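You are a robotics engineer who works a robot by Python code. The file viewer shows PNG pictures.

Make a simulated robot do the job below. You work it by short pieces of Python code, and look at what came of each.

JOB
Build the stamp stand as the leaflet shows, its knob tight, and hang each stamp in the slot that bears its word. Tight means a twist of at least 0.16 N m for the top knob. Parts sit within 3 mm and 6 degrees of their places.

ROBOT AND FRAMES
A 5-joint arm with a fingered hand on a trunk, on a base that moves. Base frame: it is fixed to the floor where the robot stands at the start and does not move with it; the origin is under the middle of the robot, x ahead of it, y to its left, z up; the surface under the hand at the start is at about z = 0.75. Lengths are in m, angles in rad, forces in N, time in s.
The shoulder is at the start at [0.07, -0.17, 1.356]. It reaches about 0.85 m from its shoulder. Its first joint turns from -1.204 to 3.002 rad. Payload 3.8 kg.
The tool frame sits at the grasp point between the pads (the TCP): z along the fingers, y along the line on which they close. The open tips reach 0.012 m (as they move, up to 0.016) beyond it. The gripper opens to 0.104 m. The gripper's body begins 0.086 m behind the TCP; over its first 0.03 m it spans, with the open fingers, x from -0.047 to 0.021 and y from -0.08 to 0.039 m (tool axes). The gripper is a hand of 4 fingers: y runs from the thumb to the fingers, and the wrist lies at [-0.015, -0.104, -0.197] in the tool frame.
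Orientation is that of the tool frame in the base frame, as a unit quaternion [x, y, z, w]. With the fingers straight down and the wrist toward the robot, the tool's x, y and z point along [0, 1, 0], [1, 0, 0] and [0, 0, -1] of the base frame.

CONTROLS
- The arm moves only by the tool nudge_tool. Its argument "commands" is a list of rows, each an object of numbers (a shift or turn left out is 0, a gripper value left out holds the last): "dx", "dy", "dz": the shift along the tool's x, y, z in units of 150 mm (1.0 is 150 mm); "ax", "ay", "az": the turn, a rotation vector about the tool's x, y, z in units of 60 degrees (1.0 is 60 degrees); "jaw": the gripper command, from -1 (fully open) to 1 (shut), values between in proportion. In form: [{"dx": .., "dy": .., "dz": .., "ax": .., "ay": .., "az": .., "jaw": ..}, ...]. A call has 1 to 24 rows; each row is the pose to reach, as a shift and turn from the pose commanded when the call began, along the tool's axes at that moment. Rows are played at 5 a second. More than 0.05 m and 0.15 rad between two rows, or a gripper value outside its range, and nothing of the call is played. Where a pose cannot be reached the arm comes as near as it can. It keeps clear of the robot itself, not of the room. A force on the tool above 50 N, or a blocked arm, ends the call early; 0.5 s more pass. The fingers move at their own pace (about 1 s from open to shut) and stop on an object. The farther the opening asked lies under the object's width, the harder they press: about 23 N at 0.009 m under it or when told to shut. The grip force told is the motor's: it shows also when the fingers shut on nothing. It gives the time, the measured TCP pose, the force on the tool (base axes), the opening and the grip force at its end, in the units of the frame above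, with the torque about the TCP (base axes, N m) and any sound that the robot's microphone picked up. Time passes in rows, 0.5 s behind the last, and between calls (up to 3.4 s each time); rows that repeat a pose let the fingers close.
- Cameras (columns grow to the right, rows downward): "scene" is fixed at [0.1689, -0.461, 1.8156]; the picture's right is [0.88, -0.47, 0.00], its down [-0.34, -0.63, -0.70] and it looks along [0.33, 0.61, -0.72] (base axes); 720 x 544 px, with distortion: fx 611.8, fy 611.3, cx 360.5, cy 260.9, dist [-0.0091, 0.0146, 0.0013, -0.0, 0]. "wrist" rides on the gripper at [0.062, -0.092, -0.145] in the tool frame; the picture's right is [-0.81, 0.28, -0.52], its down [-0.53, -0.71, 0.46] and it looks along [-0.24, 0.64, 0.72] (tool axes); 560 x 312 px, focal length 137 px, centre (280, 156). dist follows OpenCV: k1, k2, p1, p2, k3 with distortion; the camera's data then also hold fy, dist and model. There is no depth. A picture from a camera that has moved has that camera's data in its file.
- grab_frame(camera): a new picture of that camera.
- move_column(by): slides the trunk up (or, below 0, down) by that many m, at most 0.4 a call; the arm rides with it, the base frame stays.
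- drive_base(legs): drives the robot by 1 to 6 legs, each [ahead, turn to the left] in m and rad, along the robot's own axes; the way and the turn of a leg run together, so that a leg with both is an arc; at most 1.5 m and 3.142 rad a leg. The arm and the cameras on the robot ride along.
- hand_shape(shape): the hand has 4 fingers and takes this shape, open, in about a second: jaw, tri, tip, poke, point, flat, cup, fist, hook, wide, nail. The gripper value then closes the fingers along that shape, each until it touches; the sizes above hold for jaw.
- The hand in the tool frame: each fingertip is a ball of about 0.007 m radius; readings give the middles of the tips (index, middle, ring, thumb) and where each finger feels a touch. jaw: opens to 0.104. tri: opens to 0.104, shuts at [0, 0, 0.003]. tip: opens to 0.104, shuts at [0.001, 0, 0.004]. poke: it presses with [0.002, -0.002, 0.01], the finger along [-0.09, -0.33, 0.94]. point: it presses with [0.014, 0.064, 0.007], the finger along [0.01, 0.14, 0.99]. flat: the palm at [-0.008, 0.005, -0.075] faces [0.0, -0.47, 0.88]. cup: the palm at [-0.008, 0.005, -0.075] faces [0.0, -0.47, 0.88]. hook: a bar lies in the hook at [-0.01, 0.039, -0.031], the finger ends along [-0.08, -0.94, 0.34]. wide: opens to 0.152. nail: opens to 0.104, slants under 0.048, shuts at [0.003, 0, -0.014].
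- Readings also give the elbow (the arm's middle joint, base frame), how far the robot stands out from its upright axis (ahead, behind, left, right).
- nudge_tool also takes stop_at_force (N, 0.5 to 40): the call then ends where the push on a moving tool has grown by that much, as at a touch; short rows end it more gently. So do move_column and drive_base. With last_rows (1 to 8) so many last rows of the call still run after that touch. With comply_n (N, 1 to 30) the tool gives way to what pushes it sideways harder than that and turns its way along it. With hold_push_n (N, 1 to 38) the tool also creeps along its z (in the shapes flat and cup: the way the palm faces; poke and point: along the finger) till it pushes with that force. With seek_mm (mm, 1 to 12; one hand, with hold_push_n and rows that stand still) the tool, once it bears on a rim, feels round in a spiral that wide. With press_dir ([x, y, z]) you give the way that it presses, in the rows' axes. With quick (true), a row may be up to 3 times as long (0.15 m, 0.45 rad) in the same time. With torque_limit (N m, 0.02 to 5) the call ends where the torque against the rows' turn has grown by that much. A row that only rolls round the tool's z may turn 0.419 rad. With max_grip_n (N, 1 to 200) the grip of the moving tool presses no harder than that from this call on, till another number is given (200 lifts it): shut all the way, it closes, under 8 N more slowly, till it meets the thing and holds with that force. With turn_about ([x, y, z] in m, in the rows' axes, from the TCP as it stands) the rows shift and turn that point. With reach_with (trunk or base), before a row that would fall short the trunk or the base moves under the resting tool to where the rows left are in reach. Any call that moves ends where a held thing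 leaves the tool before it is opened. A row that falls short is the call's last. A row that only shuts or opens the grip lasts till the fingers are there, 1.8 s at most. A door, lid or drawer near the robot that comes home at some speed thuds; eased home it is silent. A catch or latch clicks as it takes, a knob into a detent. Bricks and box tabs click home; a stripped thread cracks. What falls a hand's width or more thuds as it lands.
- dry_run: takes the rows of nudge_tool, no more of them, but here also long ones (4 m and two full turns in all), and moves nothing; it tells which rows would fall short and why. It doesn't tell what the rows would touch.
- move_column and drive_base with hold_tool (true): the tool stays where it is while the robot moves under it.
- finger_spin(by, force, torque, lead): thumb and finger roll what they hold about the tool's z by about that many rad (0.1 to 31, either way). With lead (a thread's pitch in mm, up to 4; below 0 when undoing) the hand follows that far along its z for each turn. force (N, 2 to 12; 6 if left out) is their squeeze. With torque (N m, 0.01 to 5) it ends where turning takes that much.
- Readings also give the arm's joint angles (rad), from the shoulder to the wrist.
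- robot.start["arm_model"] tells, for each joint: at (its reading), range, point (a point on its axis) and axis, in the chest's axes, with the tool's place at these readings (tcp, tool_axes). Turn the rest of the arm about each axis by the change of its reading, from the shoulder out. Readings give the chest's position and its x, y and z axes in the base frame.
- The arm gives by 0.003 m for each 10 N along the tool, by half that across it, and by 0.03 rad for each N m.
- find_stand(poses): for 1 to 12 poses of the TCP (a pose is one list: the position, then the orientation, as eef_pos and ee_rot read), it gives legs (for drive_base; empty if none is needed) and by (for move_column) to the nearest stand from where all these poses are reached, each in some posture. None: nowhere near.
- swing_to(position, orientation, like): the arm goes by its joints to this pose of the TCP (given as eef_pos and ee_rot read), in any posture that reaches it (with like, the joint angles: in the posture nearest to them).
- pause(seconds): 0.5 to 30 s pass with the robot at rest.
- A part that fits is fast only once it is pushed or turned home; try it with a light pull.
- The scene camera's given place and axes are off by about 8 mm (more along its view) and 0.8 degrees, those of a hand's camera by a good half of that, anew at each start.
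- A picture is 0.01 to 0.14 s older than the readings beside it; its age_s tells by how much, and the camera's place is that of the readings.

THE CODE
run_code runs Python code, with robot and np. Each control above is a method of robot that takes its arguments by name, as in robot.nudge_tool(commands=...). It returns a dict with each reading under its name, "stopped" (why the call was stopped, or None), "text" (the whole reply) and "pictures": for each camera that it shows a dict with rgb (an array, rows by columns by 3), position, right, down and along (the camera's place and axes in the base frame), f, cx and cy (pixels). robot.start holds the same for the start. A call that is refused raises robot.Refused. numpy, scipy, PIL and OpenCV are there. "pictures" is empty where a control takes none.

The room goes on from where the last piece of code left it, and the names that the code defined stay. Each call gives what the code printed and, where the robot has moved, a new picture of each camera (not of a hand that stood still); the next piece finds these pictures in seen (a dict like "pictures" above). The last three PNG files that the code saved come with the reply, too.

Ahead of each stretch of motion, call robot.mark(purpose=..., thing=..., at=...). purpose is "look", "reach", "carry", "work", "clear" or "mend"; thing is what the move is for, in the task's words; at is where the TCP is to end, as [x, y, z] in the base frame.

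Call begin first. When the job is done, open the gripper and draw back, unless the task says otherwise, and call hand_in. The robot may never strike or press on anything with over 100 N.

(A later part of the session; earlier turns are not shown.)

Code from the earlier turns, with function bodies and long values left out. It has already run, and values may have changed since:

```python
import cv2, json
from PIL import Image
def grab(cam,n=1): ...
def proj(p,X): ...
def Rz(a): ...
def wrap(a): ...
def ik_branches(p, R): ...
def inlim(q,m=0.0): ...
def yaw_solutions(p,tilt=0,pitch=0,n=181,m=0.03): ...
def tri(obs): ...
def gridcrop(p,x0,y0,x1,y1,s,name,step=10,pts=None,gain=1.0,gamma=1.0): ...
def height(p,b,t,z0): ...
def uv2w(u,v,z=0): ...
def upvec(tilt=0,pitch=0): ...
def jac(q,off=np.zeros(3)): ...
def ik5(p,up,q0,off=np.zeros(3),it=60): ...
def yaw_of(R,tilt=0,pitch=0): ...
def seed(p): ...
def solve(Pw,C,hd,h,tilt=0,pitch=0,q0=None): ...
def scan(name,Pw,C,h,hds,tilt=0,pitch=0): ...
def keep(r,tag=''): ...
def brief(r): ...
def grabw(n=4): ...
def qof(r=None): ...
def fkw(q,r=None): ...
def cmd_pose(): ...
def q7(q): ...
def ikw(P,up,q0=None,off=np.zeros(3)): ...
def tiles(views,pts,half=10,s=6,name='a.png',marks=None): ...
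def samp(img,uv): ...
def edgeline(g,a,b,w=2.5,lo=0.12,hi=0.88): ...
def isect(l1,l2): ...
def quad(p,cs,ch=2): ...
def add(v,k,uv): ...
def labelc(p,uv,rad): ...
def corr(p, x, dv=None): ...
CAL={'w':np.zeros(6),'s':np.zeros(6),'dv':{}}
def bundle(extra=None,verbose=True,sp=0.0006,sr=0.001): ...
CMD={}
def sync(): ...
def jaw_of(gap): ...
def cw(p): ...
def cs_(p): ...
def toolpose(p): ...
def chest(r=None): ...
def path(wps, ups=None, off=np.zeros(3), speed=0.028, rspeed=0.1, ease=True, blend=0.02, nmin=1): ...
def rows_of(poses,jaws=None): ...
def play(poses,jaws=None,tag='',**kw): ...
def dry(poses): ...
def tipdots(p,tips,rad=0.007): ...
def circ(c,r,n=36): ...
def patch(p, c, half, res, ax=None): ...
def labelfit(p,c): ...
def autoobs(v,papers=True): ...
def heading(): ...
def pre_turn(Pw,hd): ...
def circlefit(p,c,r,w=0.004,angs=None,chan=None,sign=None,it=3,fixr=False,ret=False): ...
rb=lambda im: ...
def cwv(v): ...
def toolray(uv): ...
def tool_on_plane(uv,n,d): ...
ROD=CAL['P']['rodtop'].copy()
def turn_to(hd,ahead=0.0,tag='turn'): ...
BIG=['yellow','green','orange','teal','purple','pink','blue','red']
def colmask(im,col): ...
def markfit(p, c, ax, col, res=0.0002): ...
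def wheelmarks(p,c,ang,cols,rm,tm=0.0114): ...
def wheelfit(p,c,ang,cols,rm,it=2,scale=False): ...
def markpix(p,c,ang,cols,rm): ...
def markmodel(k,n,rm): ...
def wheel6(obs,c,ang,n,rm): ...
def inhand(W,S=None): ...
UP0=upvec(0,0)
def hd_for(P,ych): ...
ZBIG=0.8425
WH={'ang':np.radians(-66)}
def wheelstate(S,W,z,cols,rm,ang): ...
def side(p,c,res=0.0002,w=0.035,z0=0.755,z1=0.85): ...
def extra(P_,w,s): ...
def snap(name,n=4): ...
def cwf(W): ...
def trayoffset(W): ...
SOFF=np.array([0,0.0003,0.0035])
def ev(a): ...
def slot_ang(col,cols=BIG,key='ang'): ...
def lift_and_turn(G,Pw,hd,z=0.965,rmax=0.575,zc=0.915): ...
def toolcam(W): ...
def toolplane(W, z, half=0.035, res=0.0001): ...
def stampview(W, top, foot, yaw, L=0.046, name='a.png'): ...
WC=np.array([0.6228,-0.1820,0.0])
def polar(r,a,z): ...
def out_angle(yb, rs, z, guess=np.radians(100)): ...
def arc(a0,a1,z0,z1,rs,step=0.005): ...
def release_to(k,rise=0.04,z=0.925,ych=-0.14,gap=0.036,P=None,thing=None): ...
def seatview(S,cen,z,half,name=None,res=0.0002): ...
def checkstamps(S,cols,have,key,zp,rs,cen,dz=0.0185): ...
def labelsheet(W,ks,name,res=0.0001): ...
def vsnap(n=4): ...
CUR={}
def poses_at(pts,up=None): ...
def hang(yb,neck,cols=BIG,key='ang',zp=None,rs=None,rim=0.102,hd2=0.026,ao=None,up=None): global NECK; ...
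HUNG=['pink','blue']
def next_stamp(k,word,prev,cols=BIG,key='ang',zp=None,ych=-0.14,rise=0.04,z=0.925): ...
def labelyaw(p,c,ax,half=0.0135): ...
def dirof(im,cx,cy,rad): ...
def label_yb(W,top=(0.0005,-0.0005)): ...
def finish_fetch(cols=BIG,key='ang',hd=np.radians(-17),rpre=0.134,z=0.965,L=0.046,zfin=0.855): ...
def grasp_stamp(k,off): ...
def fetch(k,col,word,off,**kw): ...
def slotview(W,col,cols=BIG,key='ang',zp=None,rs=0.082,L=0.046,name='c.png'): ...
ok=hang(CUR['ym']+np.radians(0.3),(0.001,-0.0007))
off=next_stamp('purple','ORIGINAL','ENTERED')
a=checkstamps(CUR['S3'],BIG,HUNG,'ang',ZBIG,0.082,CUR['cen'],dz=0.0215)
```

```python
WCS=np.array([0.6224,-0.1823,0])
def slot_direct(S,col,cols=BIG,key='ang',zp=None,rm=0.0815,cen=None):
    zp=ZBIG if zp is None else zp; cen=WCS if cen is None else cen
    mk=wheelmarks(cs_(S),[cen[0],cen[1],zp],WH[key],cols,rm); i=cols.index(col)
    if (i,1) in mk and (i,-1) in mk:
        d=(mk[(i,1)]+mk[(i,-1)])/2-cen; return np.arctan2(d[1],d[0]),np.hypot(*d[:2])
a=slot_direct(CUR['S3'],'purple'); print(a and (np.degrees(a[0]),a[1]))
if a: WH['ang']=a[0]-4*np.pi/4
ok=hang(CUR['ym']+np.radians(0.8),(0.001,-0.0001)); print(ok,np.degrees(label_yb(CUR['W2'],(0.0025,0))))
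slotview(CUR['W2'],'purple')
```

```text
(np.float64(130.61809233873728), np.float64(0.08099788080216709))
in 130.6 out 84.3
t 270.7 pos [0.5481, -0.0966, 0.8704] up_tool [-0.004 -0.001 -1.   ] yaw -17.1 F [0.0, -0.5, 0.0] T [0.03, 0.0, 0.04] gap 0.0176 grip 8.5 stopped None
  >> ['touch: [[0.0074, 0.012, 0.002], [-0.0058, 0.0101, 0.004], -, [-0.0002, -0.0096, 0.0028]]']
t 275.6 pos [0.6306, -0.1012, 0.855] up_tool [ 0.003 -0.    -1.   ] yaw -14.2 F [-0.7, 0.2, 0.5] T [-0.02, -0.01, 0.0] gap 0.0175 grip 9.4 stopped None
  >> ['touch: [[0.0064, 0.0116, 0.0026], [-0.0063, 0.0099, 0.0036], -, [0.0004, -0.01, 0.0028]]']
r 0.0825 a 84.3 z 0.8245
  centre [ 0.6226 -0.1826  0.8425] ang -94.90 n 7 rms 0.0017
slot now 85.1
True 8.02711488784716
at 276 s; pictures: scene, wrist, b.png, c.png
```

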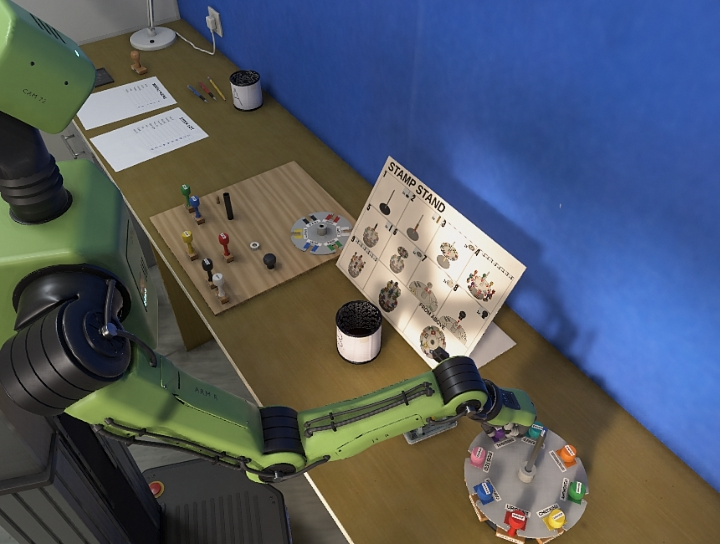

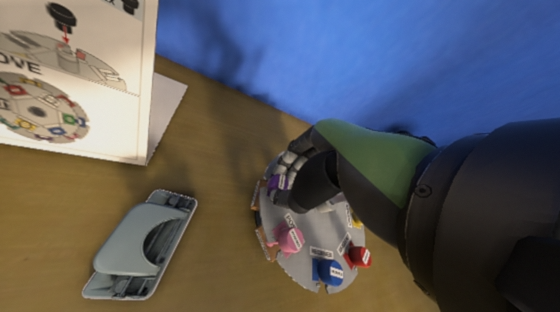

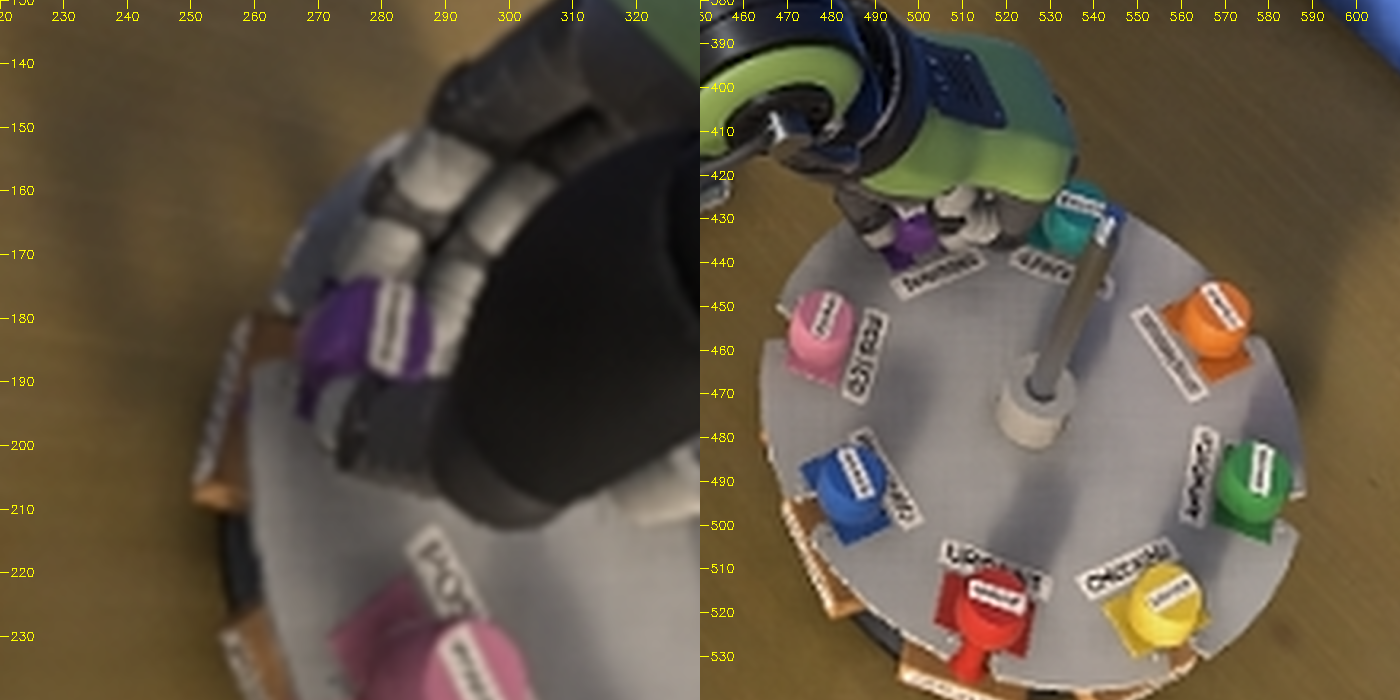

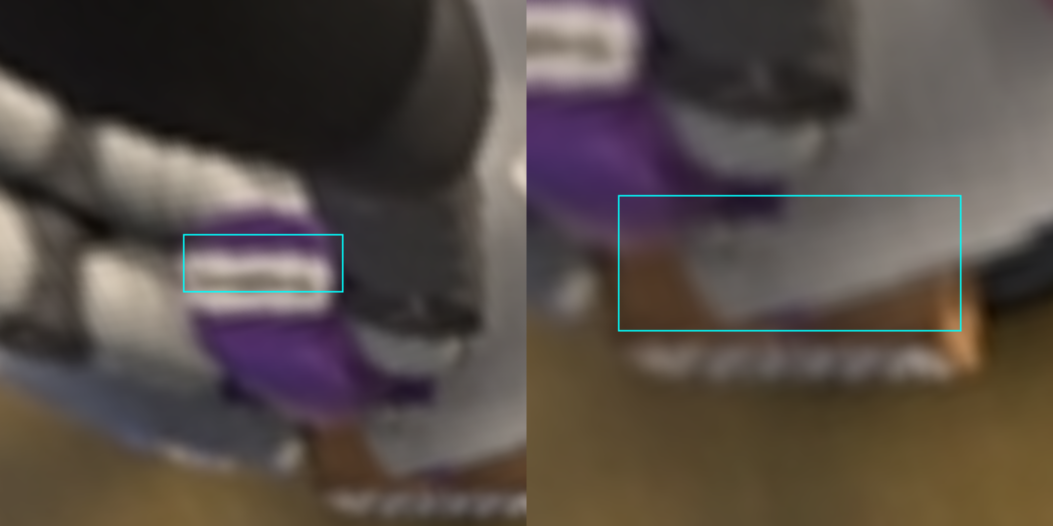

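```python
HUNG.append('purple')
W=CUR['W2']; S=CUR['S2']; p=cwf(W)
def platelabel(p,cen,a,zp,rl):
    im,X,ins=patch(p,np.array([cen[0],cen[1],zp])+rl*ev(a),0.03,0.0002,-ev(a)); return np.clip(im*1.2,0,255).astype(np.uint8)
rows=[]
for col in ('pink','blue','red'):
    a=slot_ang(col); ims=[]
    for z,(ha,hb),rr in ((ZBIG,(100,22),0.0637),(ZBIG+0.0205,(53,19),0.082),(ZBIG-0.040,(112,45),0.082)):
        im,X,_=patch(p,polar(rr,a,z),0.035,0.0002,-ev(a)); im=np.clip(im*1.2,0,255).astype(np.uint8); n=im.shape[0]//2
        if rr==0.082 and z>ZBIG: print(col,'label dir',np.degrees(wrap(2*(dirof(im,n,n,36)-np.pi/2))/2))
        cv2.rectangle(im,(n-ha,n-hb),(n+ha,n+hb),(0,255,255),1); ims.append(im)
    rows.append(np.hstack(ims))
Image.fromarray(cv2.resize(np.vstack(rows),None,fx=1.15,fy=1.15)).save('a.png')
gridcrop(W,240,200,390,305,9,'b.png')
```

```text
pink label dir 3.7565728481770684
blue label dir 4.840550155997725
red label dir 1.4272696411086083
at 276 s; pictures: a.png, b.png
```

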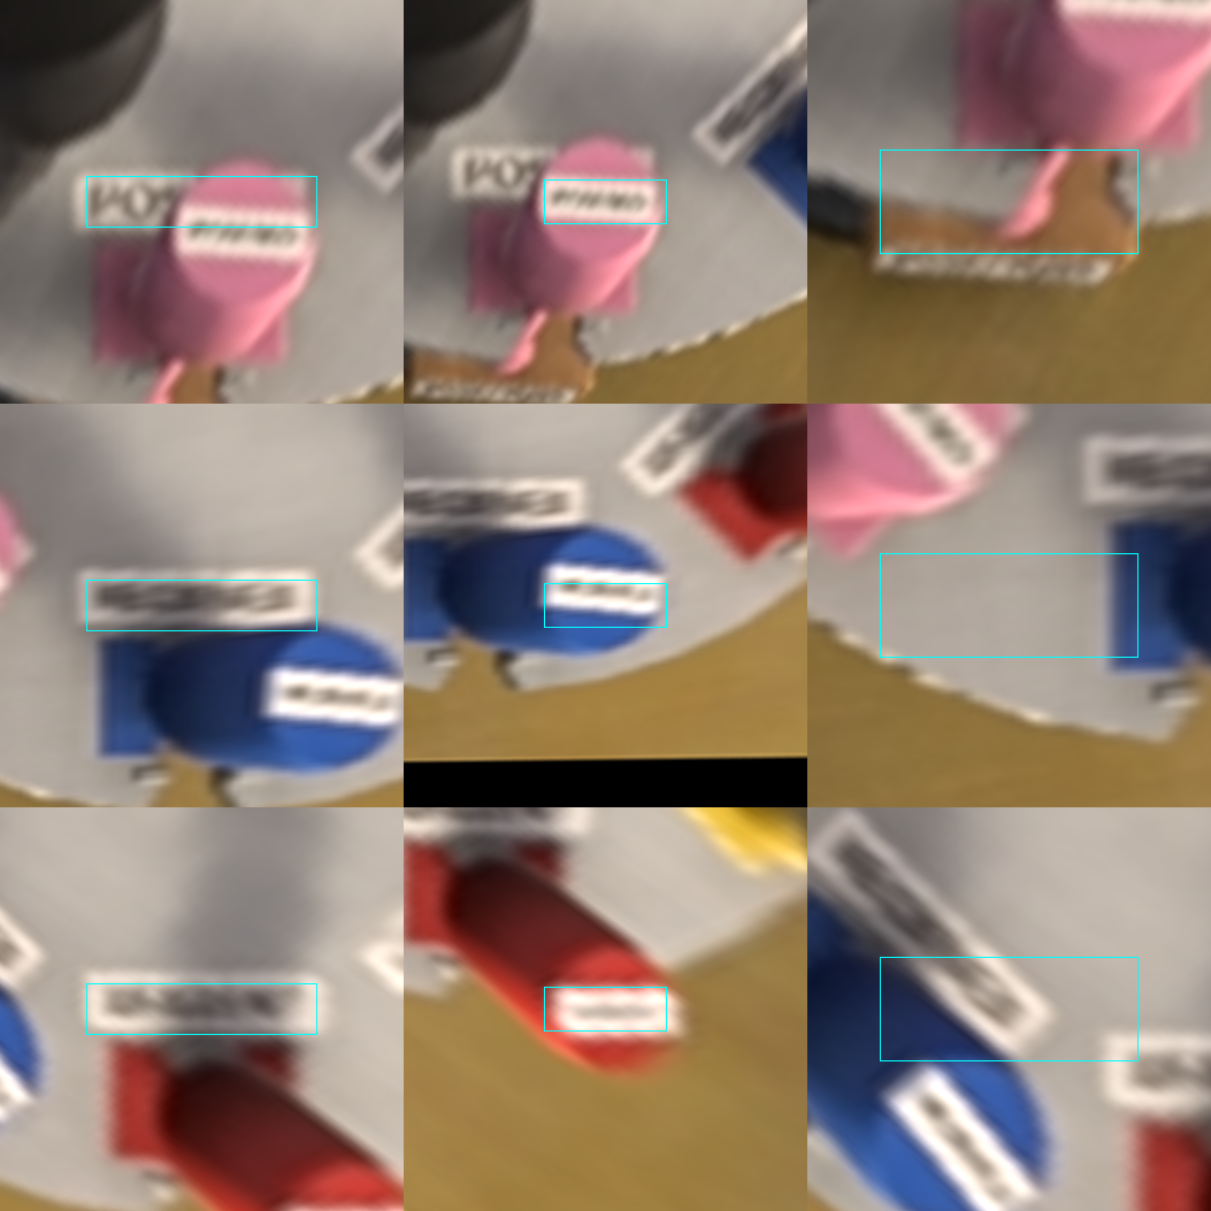

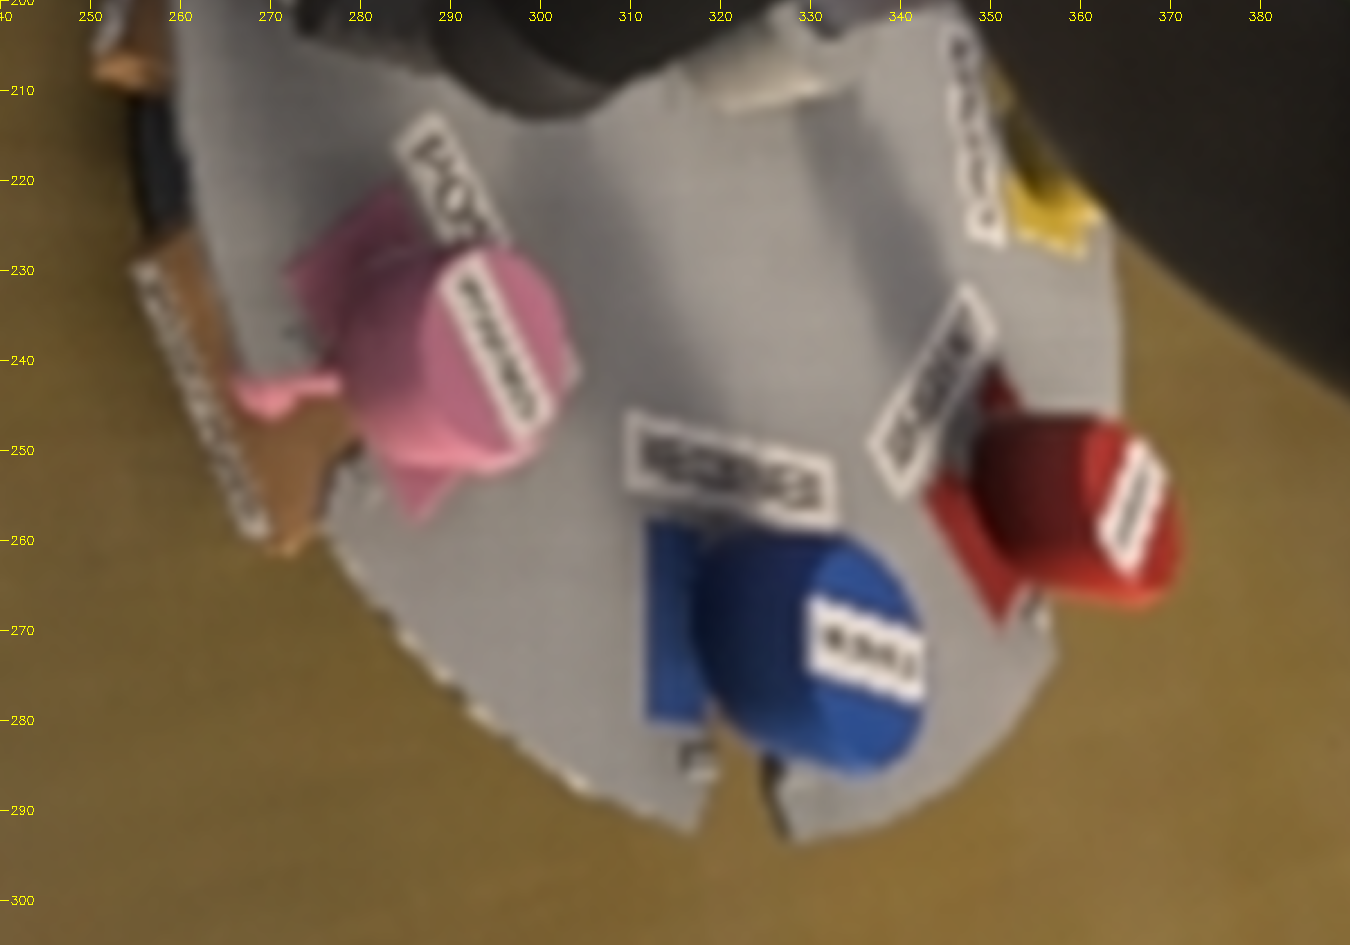

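```python
ab=slot_ang('blue'); ab=ab%(2*np.pi); Pb=polar(0.0808,ab,0.863)
robot.mark(purpose='mend',thing='RECEIVED stamp',at=[float(Pb[0]),float(Pb[1]),0.857])
here=(CMD['p'].copy(),CMD['R'].copy()); a0=np.radians(85)
ps=path([CMD['p']+[0,0,0.035],polar(0.088,(a0+ab)/2,0.897),Pb+[0,0,0.028]],UP0,speed=0.025,blend=0.015); dry(ps)
r=play([here]*2+ps,jaw_of(0.036),'release, over blue')
W=vsnap(5); S=grab('scene',6); f=wheelstate(S,W,ZBIG,BIG,0.0815,WH['ang'])
lf=labelfit(cwf(W),Pb); print(Pb,lf)
ims=[]
a=ab
for z,(ha,hb),rr in ((ZBIG,(100,22),0.0637),(ZBIG+0.0205,(53,19),0.0808),(ZBIG-0.040,(112,45),0.0808)):
    im,X,_=patch(cwf(W),polar(rr,a,z),0.035,0.0002,-ev(a)); im=np.clip(im*1.2,0,255).astype(np.uint8); n=im.shape[0]//2
    cv2.rectangle(im,(n-ha,n-hb),(n+ha,n+hb),(0,255,255),1); ims.append(im)
Image.fromarray(cv2.resize(np.hstack(ims),None,fx=1.3,fy=1.3)).save('a.png')
Image.fromarray(checkstamps(S,BIG,HUNG,'ang',ZBIG,0.082,WCS,dz=0.0215)).save('c.png')
```

```text
dry: every row is in reach
t 278.9 pos [0.5421, -0.1754, 0.8913] up_tool [ 0.005 -0.002 -1.   ] yaw -31.9 F [1.2, 0.4, 0.4] T [-0.02, -0.02, -0.02] gap 0.0356 grip 0.0 stopped None
  centre [ 0.6218 -0.1827  0.8425] ang -94.07 n 8 rms 0.0013
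  centre [ 0.6249 -0.1835  0.8425] ang -96.11 n 6 rms 0.0014
[ 0.5423 -0.1751  0.863 ] None
at 279 s; pictures: scene, wrist, a.png, c.png
```

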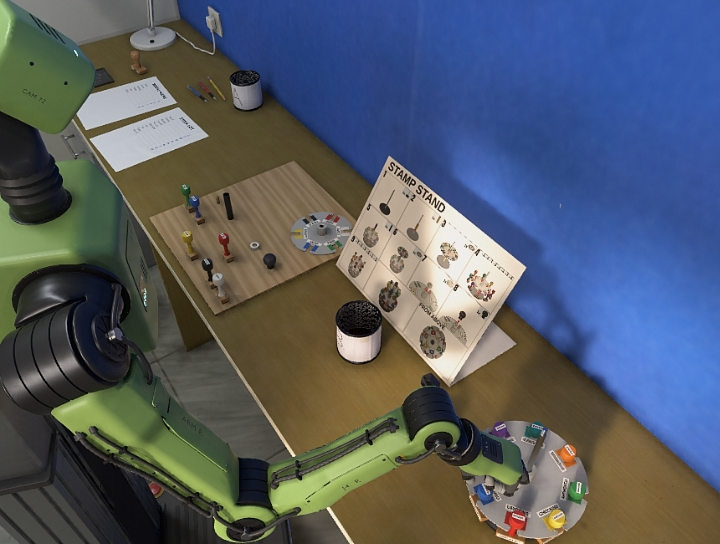

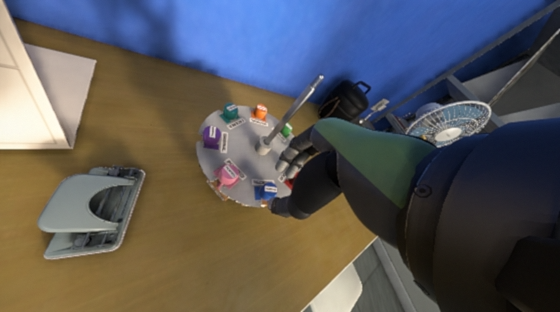

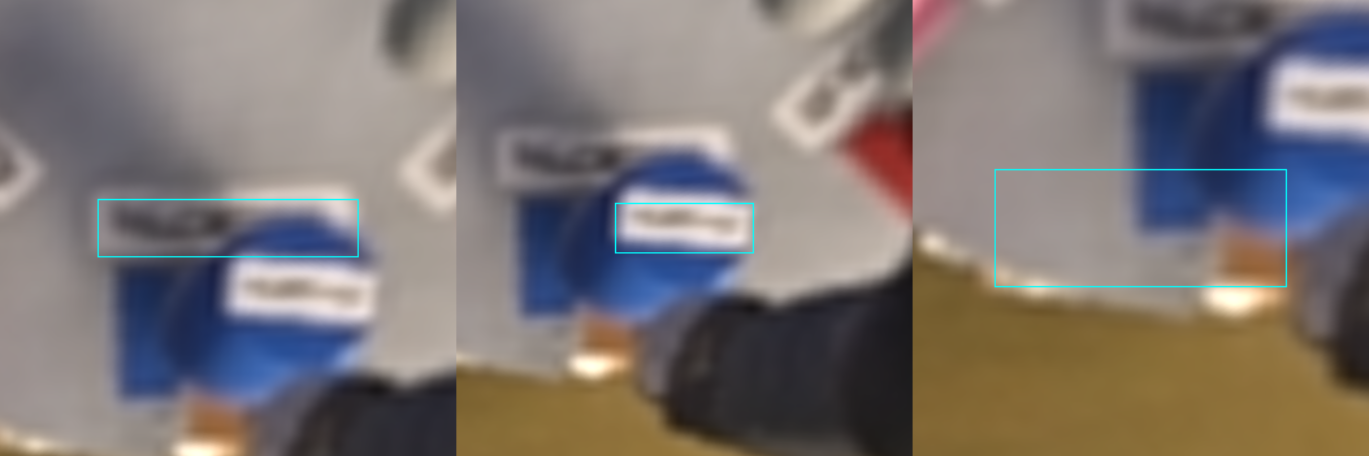

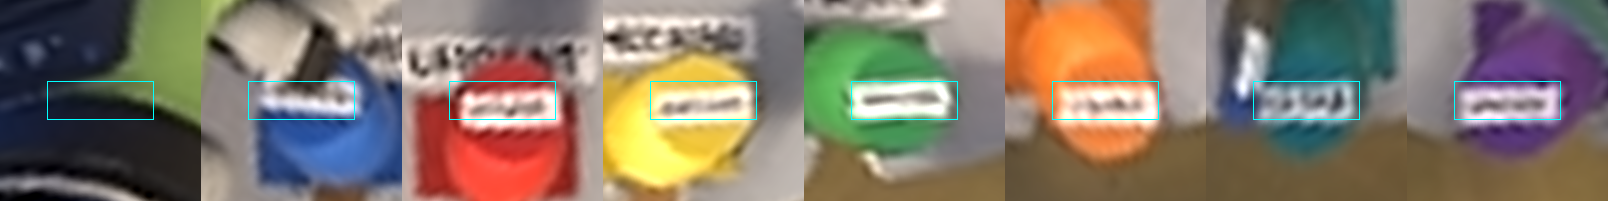

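```python
G=polar(0.0803,ab,0.8535)
ps=path([G],UP0,SOFF,speed=0.014); n=len(ps)
r=play(ps+[ps[-1]]*3,[jaw_of(0.035)]*(n+1)+[1.0,1.0],'grasp blue again',max_grip_n=9); print(r['fingertips'])
W=vsnap(5); S=grab('scene',4); f=wheelstate(S,W,ZBIG,BIG,0.0815,WH['ang'])
def relyaw(W,a,zp,rs,rl,show='a.png'):
    ims=[];out=[]
    for z,(ha,hb),rr in ((zp,(100,22),rl),(zp+0.0205,(53,19),rs)):
        im,X,_=patch(cwf(W),polar(rr,a,z),0.035,0.0002,-ev(a)); im=np.clip(im*1.2,0,255).astype(np.uint8); n=im.shape[0]//2
        out.append(np.degrees(wrap(2*(dirof(im,n-(55 if z==zp else 0),n,34)-np.pi/2))/2))
        cv2.rectangle(im,(n-ha,n-hb),(n+ha,n+hb),(0,255,255),1); ims.append(im)
    if show: Image.fromarray(cv2.resize(np.hstack(ims),None,fx=1.8,fy=1.8)).save(show)
    return out
print(relyaw(W,ab,ZBIG,0.0803,0.0637))
```

```text
t 281.5 pos [0.5433, -0.1752, 0.8571] up_tool [ 0.001 -0.002 -1.   ] yaw -31.0 F [-0.2, -1.5, 0.3] T [0.01, 0.02, 0.02] gap 0.0163 grip 6.1 stopped None
  >> ['mean force: [0.02, -0.04, -0.14]', 'touch: [[0.0063, 0.0082, 0.0039], [-0.0056, 0.0094, 0.0034], -, [0.0004, -0.0131, 0.0031]]']
[[0.0093, 0.0137, 0.0036], [-0.0092, 0.0135, 0.0038], [-0.0248, -0.0073, -0.056], [0.0003, -0.0183, 0.003]]
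  centre [ 0.6219 -0.1822  0.8425] ang -95.02 n 7 rms 0.0008
  centre [ 0.628  -0.1833  0.8425] ang -91.72 n 5 rms 0.0021
[np.float64(-9.050109175319662), np.float64(7.084226586791765)]
at 281 s; pictures: scene, wrist, a.png
```

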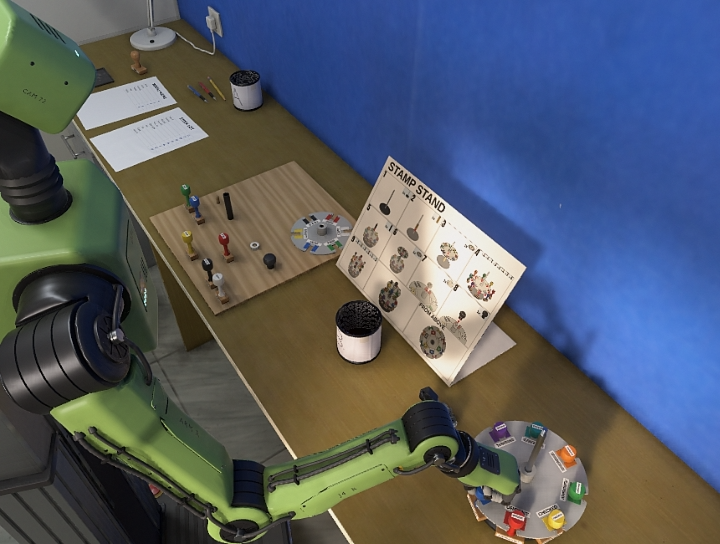

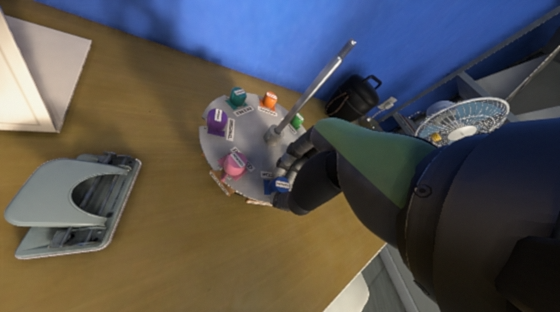

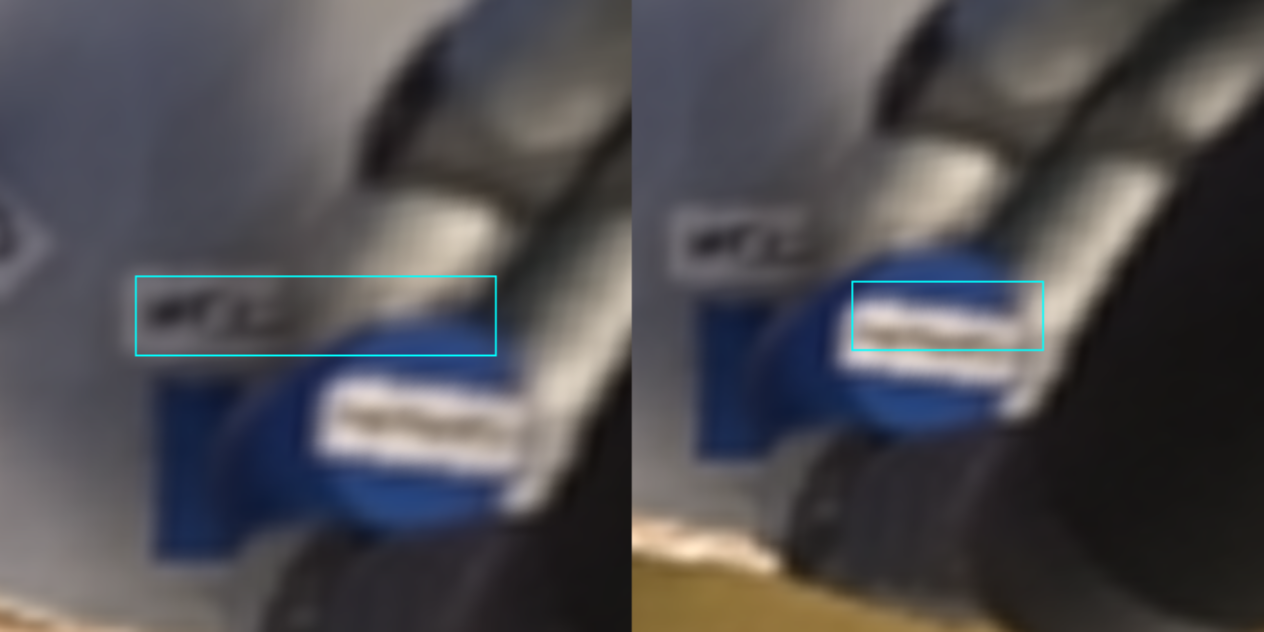

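```python
g=CMD['p']+CMD['R']@SOFF; d=g-WC; r0=np.hypot(*d[:2]); a0=np.arctan2(d[1],d[0])%(2*np.pi); z0=g[2]; r1=r0-0.0005
da=-0.0084/0.082
pts=[polar(r0,a0,z0+0.003),polar(r1,a0+da*0.5,z0+0.003),polar(r1,a0+da-0.017,z0+0.003),polar(r1,a0+da,z0+0.002),polar(r1,a0+da,z0-0.0005)]
q=qof(); ps=[]
for X in pts:
    q,ok,_=ikw(X,UP0,q,SOFF); ps.append(fkw(q))
r=play(ps,None,'square blue',stop_at_force=2.5)
W=vsnap(5); S=grab('scene',4); f=wheelstate(S,None,ZBIG,BIG,0.0815,WH['ang']+da); WH['ang']=f[0][1]; ab=slot_ang('blue'); print(np.degrees(ab))
print(relyaw(W,ab,ZBIG,0.082,0.0637))
```

```text
t 283.0 pos [0.5427, -0.1669, 0.8569] up_tool [ 0.001 -0.002 -1.   ] yaw -29.6 F [0.2, 0.1, 0.8] T [0.03, 0.0, 0.0] gap 0.0157 grip 5.8 stopped None
  >> ['touch: [[0.0061, 0.0086, 0.0035], [-0.0062, 0.0091, 0.0039], -, [-0.0005, -0.0135, 0.0028]]']
  centre [ 0.6216 -0.1826  0.8425] ang -100.27 n 9 rms 0.0016
169.73146057568218
[np.float64(-17.31660098188039), np.float64(0.7777920423827734)]
at 283 s; pictures: scene, wrist, a.png
```

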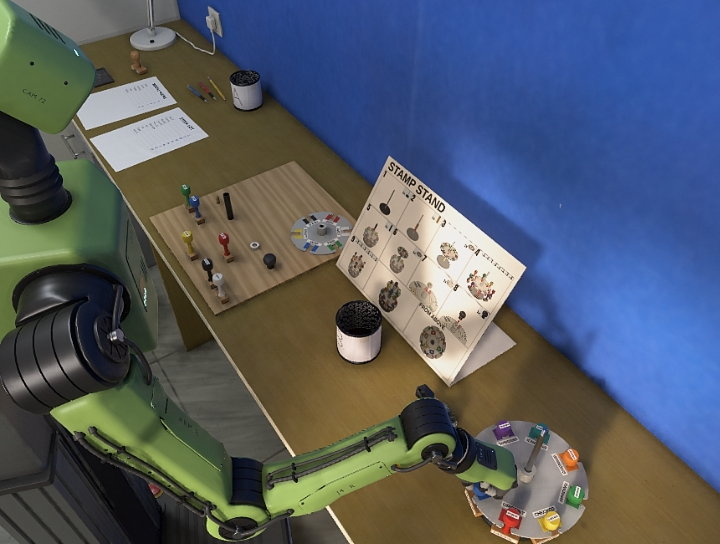

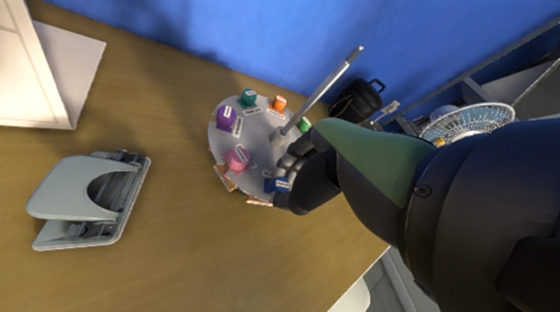

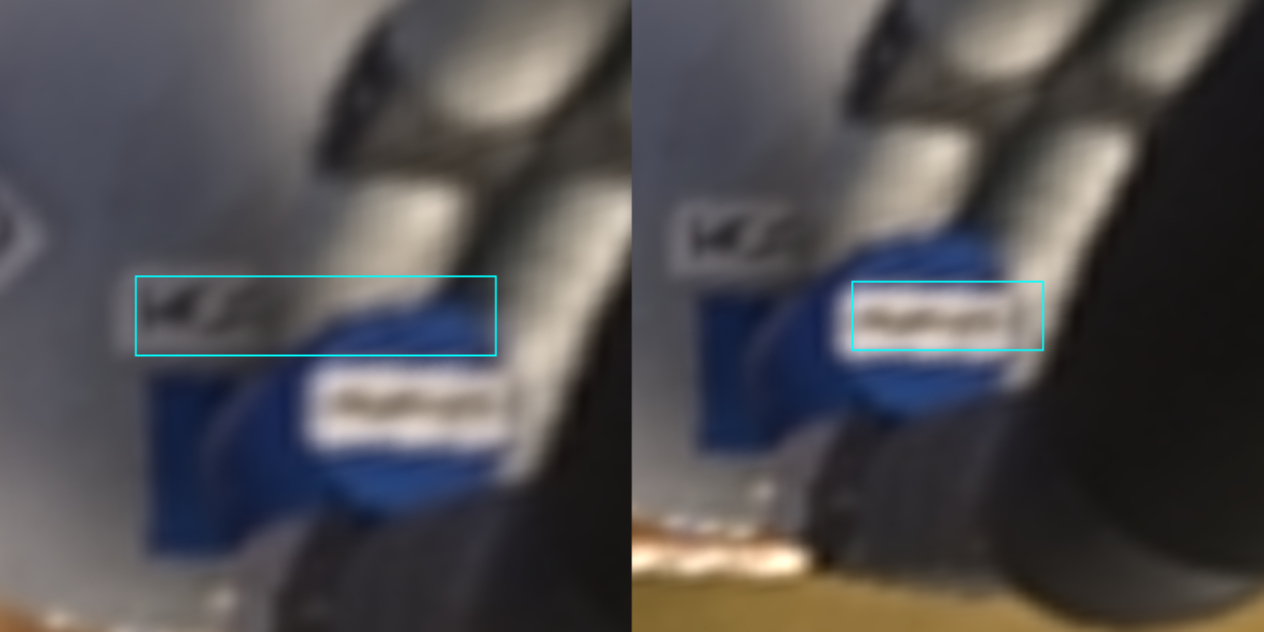

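```python
hd=release_to('blacktube',thing='RECEIVED stamp',ych=-0.18,z=0.93); Wr=vsnap(4)
P=CAL['P']['blacktube']; robot.mark(purpose='reach',thing='black tube',at=[float(P[0]),float(P[1]),0.837])
turn_to(hd); S=grab('scene',8); f=wheelstate(S,None,ZBIG,BIG,0.0815,WH['ang']); WH['ang']=f[0][1]; SL=S
Image.fromarray(checkstamps(S,BIG,HUNG,'ang',ZBIG,0.082,WCS,dz=0.0215)).save('c.png')
W=vsnap(4); off=trayoffset(W); print(off)
gridcrop(S,450,400,610,544,7,'a.png')
ps=path([[P[0],P[1],0.885],[P[0],P[1],0.862]],UP0,SOFF,speed=0.025); r=play(ps,jaw_of(0.034),'pre black')
W=vsnap(5); gridcrop(W,235,150,315,230,12,'b.png',pts=proj(cwf(W),np.r_[circ(P,0.008),circ(P*[1,1,0]+[0,0,0.7624],0.008)]),gamma=0.7)
```

```text
t 286.0 pos [0.5351, -0.0845, 0.9291] up_tool [-0.001  0.004 -1.   ] yaw -15.8 F [-0.5, -0.8, -0.6] T [-0.02, -0.03, 0.01] gap 0.0365 grip 0.2 stopped None
t 290.1 pos [0.3789, 0.6767, 0.9295] up_tool [-0.002  0.002 -1.   ] yaw 69.5 F [0.1, 0.5, 0.1] T [0.0, 0.02, 0.04] gap 0.0365 grip 0.1 stopped None
base [0.0408, 0.2134, 1.222] [0.0417, 0.2122, 1.2754] hd 69.87 gain 1.003
  centre [ 0.6224 -0.1822  0.8425] ang -100.69 n 8 rms 0.0015
offsets [('yellowA', [-0.3, -0.1]), ('greenB', [-0.5, -0.8]), ('blueB1', [-0.9, 0.2]), ('redB2', [-0.3, 0.2])]
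[-0.0004  0.      0.    ]
t 291.7 pos [0.4269, 0.7561, 0.8642] up_tool [ 0.001  0.004 -1.   ] yaw 66.8 F [-0.5, -0.2, 0.0] T [0.0, -0.03, 0.04] gap 0.0341 grip 0.1 stopped None
at 292 s; pictures: scene, wrist, c.png, a.png, b.png
```

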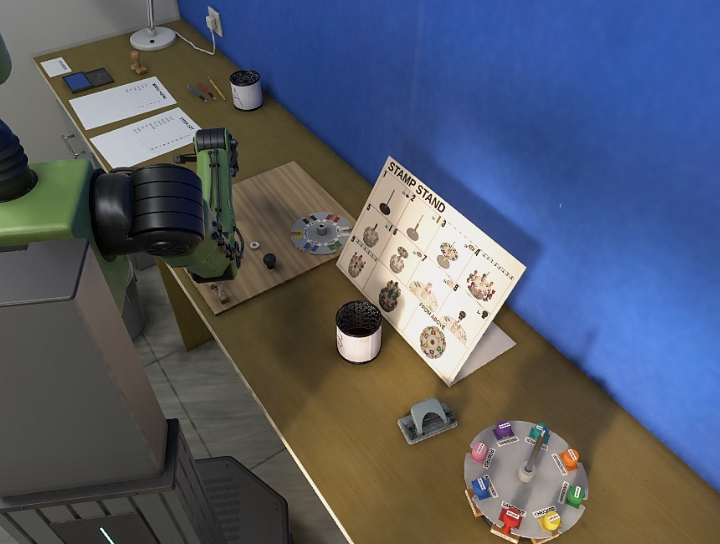

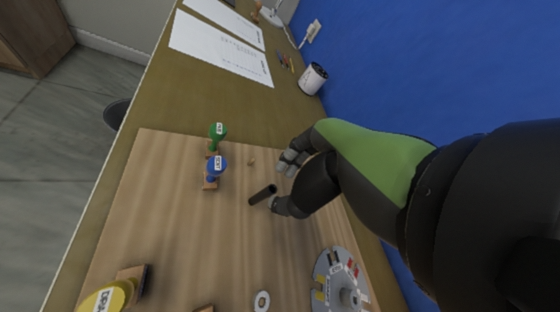

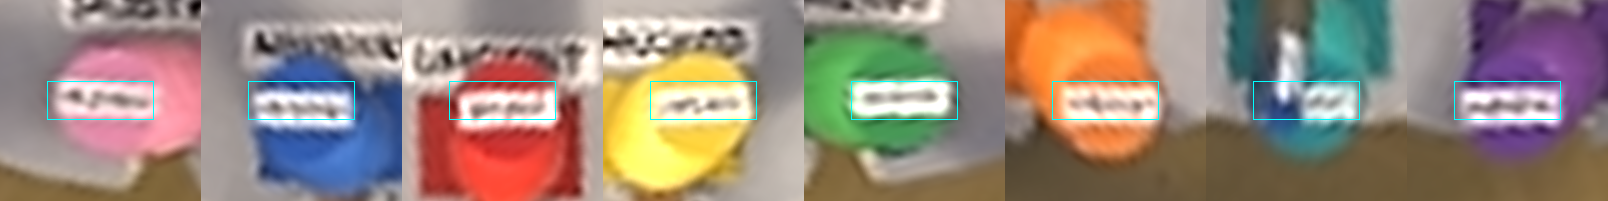

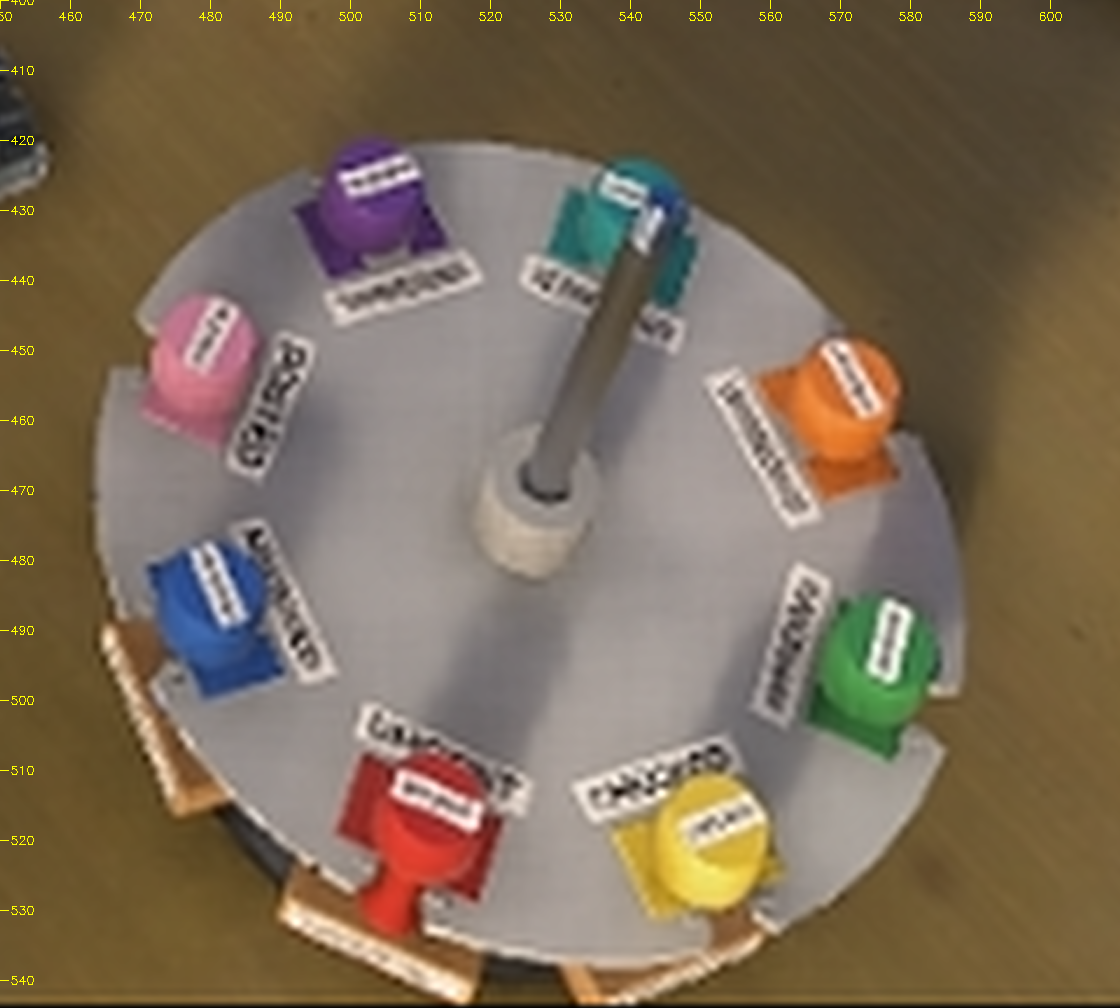

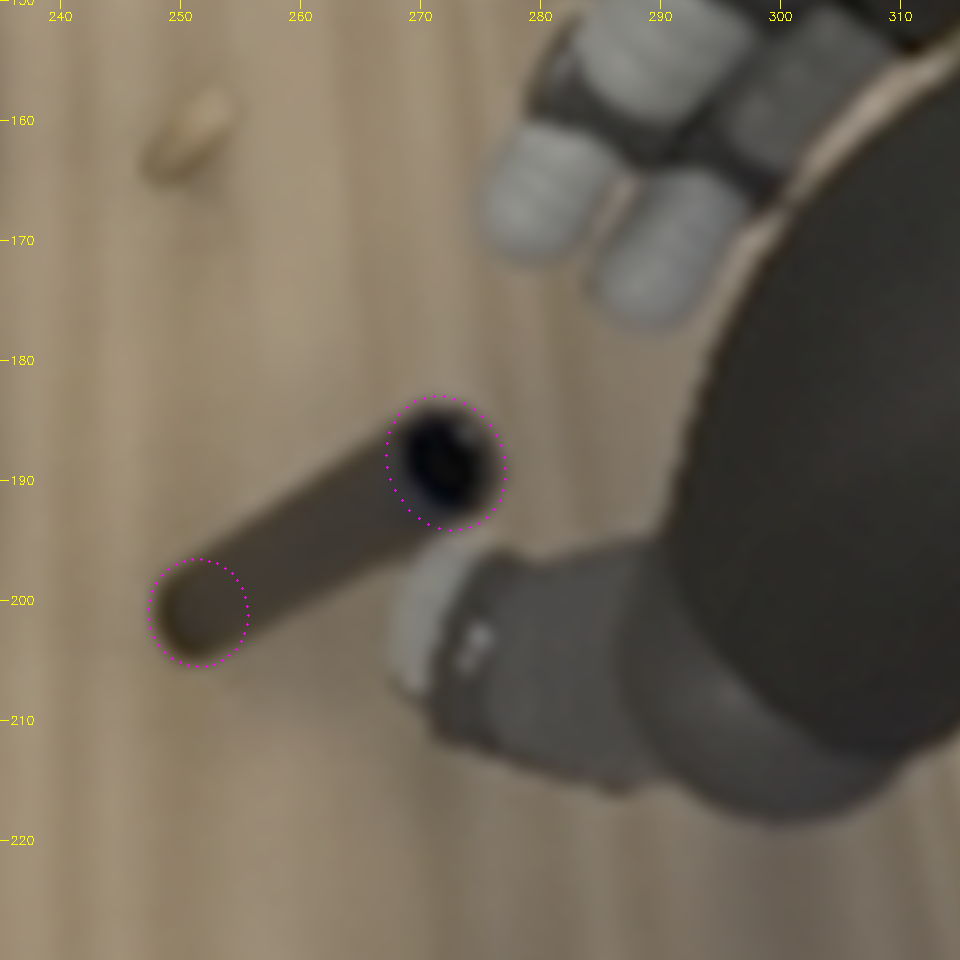

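```python
TOFF=np.array([0,0.001,0.0035]); G=np.array([P[0],P[1],P[2]-0.010])
ps=path([G],UP0,TOFF,speed=0.014); n=len(ps)
r=play(ps+[ps[-1]]*3,[jaw_of(0.030)]*(n+1)+[1.0,1.0],'grasp black',max_grip_n=9); print(r['fingertips'])
Wg=vsnap(4); tp,R=Wg['cmd']; top_t=R.T@(P-tp); bot_t=top_t+[0,0,0.080]; print(top_t)
touch=[l for l in r['text'].split('\n') if l.startswith('touch')]
if touch and touch[0].count('[')==4:
    robot.mark(purpose='carry',thing='black tube',at=[float(WC[0]),float(WC[1]),0.938])
    T=pre_turn([WC[0],WC[1],1.10],np.radians(-17))
    ps=path([G+[0,0,0.03],G+[0,0,0.07],T],UP0,TOFF,speed=0.028,blend=0.02); dry(ps); print(path.Q[-1])
    r=play(ps,None,'lift black'); print(r['fingertips'])
W=vsnap(5); pc=toolcam(W)
Image.fromarray(np.hstack([gridcrop(w,240,160,305,220,11,None,step=5,pts=proj(pc,np.r_[circ(top_t,0.008),circ(bot_t,0.008)]),gamma=0.6) for w in (Wg,W)])).save('a.png')
```

```text
t 294.5 pos [0.4267, 0.7533, 0.8356] up_tool [ 0.001  0.004 -1.   ] yaw 66.8 F [0.3, 0.0, -0.6] T [0.05, 0.02, 0.03] gap 0.0075 grip 6.3 stopped None
  >> ['mean force: [0.17, -0.13, 0.12]', 'touch: [[0.0058, 0.0082, 0.0037], [-0.0048, 0.0067, 0.0046], -, [0.0007, -0.0061, 0.0031]]']
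[[0.0088, 0.0121, 0.004], [-0.0088, 0.0115, 0.0039], [-0.0242, -0.0069, -0.0577], [0.0008, -0.0103, 0.0029]]
[ 0.      0.001  -0.0065]
dry: every row is in reach
[ 0.9438  0.0952  1.5056 -1.8081  0.0928]
t 297.2 pos [0.468, 0.7707, 1.1037] up_tool [-0.002  0.    -1.   ] yaw 61.3 F [0.4, 0.4, 0.3] T [0.01, 0.02, 0.0] gap 0.0066 grip 6.5 stopped None
  >> ['touch: [[0.0049, 0.0073, 0.0038], [-0.004, 0.0065, 0.0034], -, [-0.0003, -0.0052, 0.003]]']
[[0.0088, 0.0121, 0.004], [-0.0088, 0.0096, 0.0042], [-0.0244, -0.0044, -0.0658], [0.0002, -0.0108, 0.0039]]
at 297 s; pictures: scene, wrist, a.png
```

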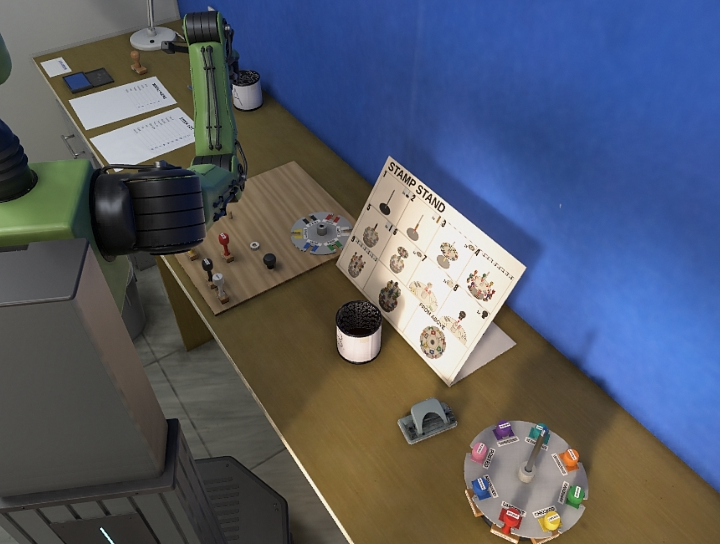

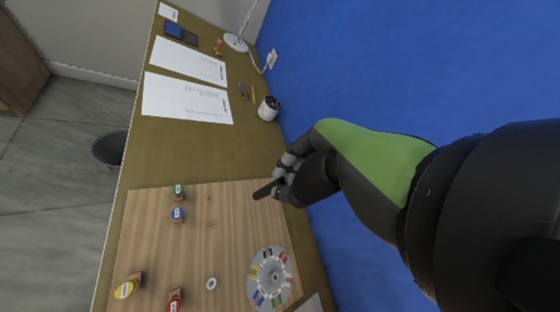

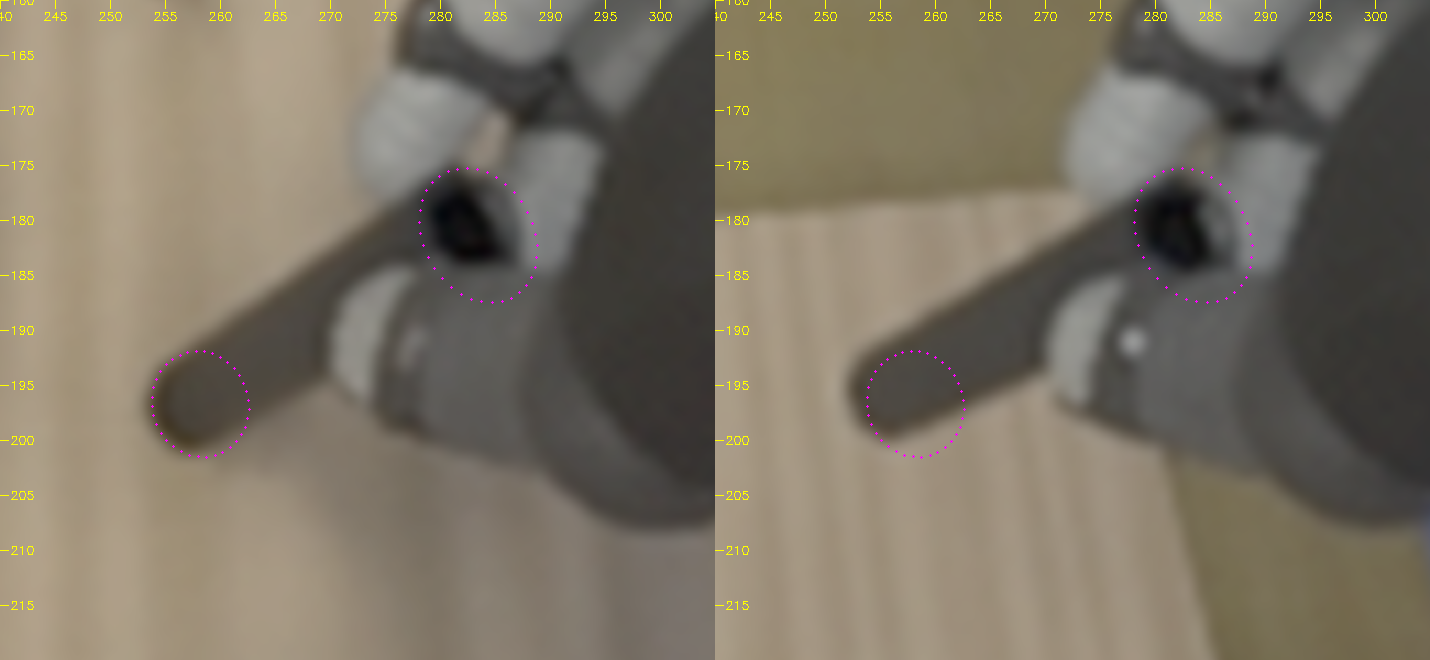

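```python
r=turn_to(np.radians(-17)); print(r['fingertips'])
W=vsnap(6); S=grab('scene',6); tp,R=W['cmd']
u=proj(cs_(S),tp+R@bot_t); print(u)
a=gridcrop(W,240,160,305,225,12,None,step=5,pts=proj(cwf(W),np.r_[circ(tp+R@top_t,0.008),circ(tp+R@bot_t,0.008),circ(ROD,0.004,12)]),gamma=0.6)
x0,y0=int(u[0])-30,int(u[1])-35
b=gridcrop(S,x0,y0,x0+65,y0+65,12,None,step=5,pts=proj(cs_(S),circ(tp+R@bot_t,0.008)),gamma=0.6)
Image.fromarray(np.hstack([a,b])).save('a.png')
```

```text
t 301.1 pos [0.6346, -0.1673, 1.1021] up_tool [ 0.001 -0.002 -1.   ] yaw -24.2 F [0.2, -0.5, -1.0] T [-0.01, 0.01, 0.01] gap 0.0071 grip 6.3 stopped None
base [0.0385, 0.2118, -0.268] [0.0414, 0.2121, 1.2754] hd -15.34 gain 0.991
  >> ['touch: [[0.0049, 0.0076, 0.0037], [-0.0062, 0.0065, 0.0045], -, [-0.001, -0.0045, 0.0029]]']
[[0.0087, 0.0104, 0.0043], [-0.0088, 0.0096, 0.0042], [-0.0244, -0.0044, -0.0658], [-0.0011, -0.0115, 0.0031]]
[549.6252 404.5585]
at 301 s; pictures: scene, wrist, a.png
```

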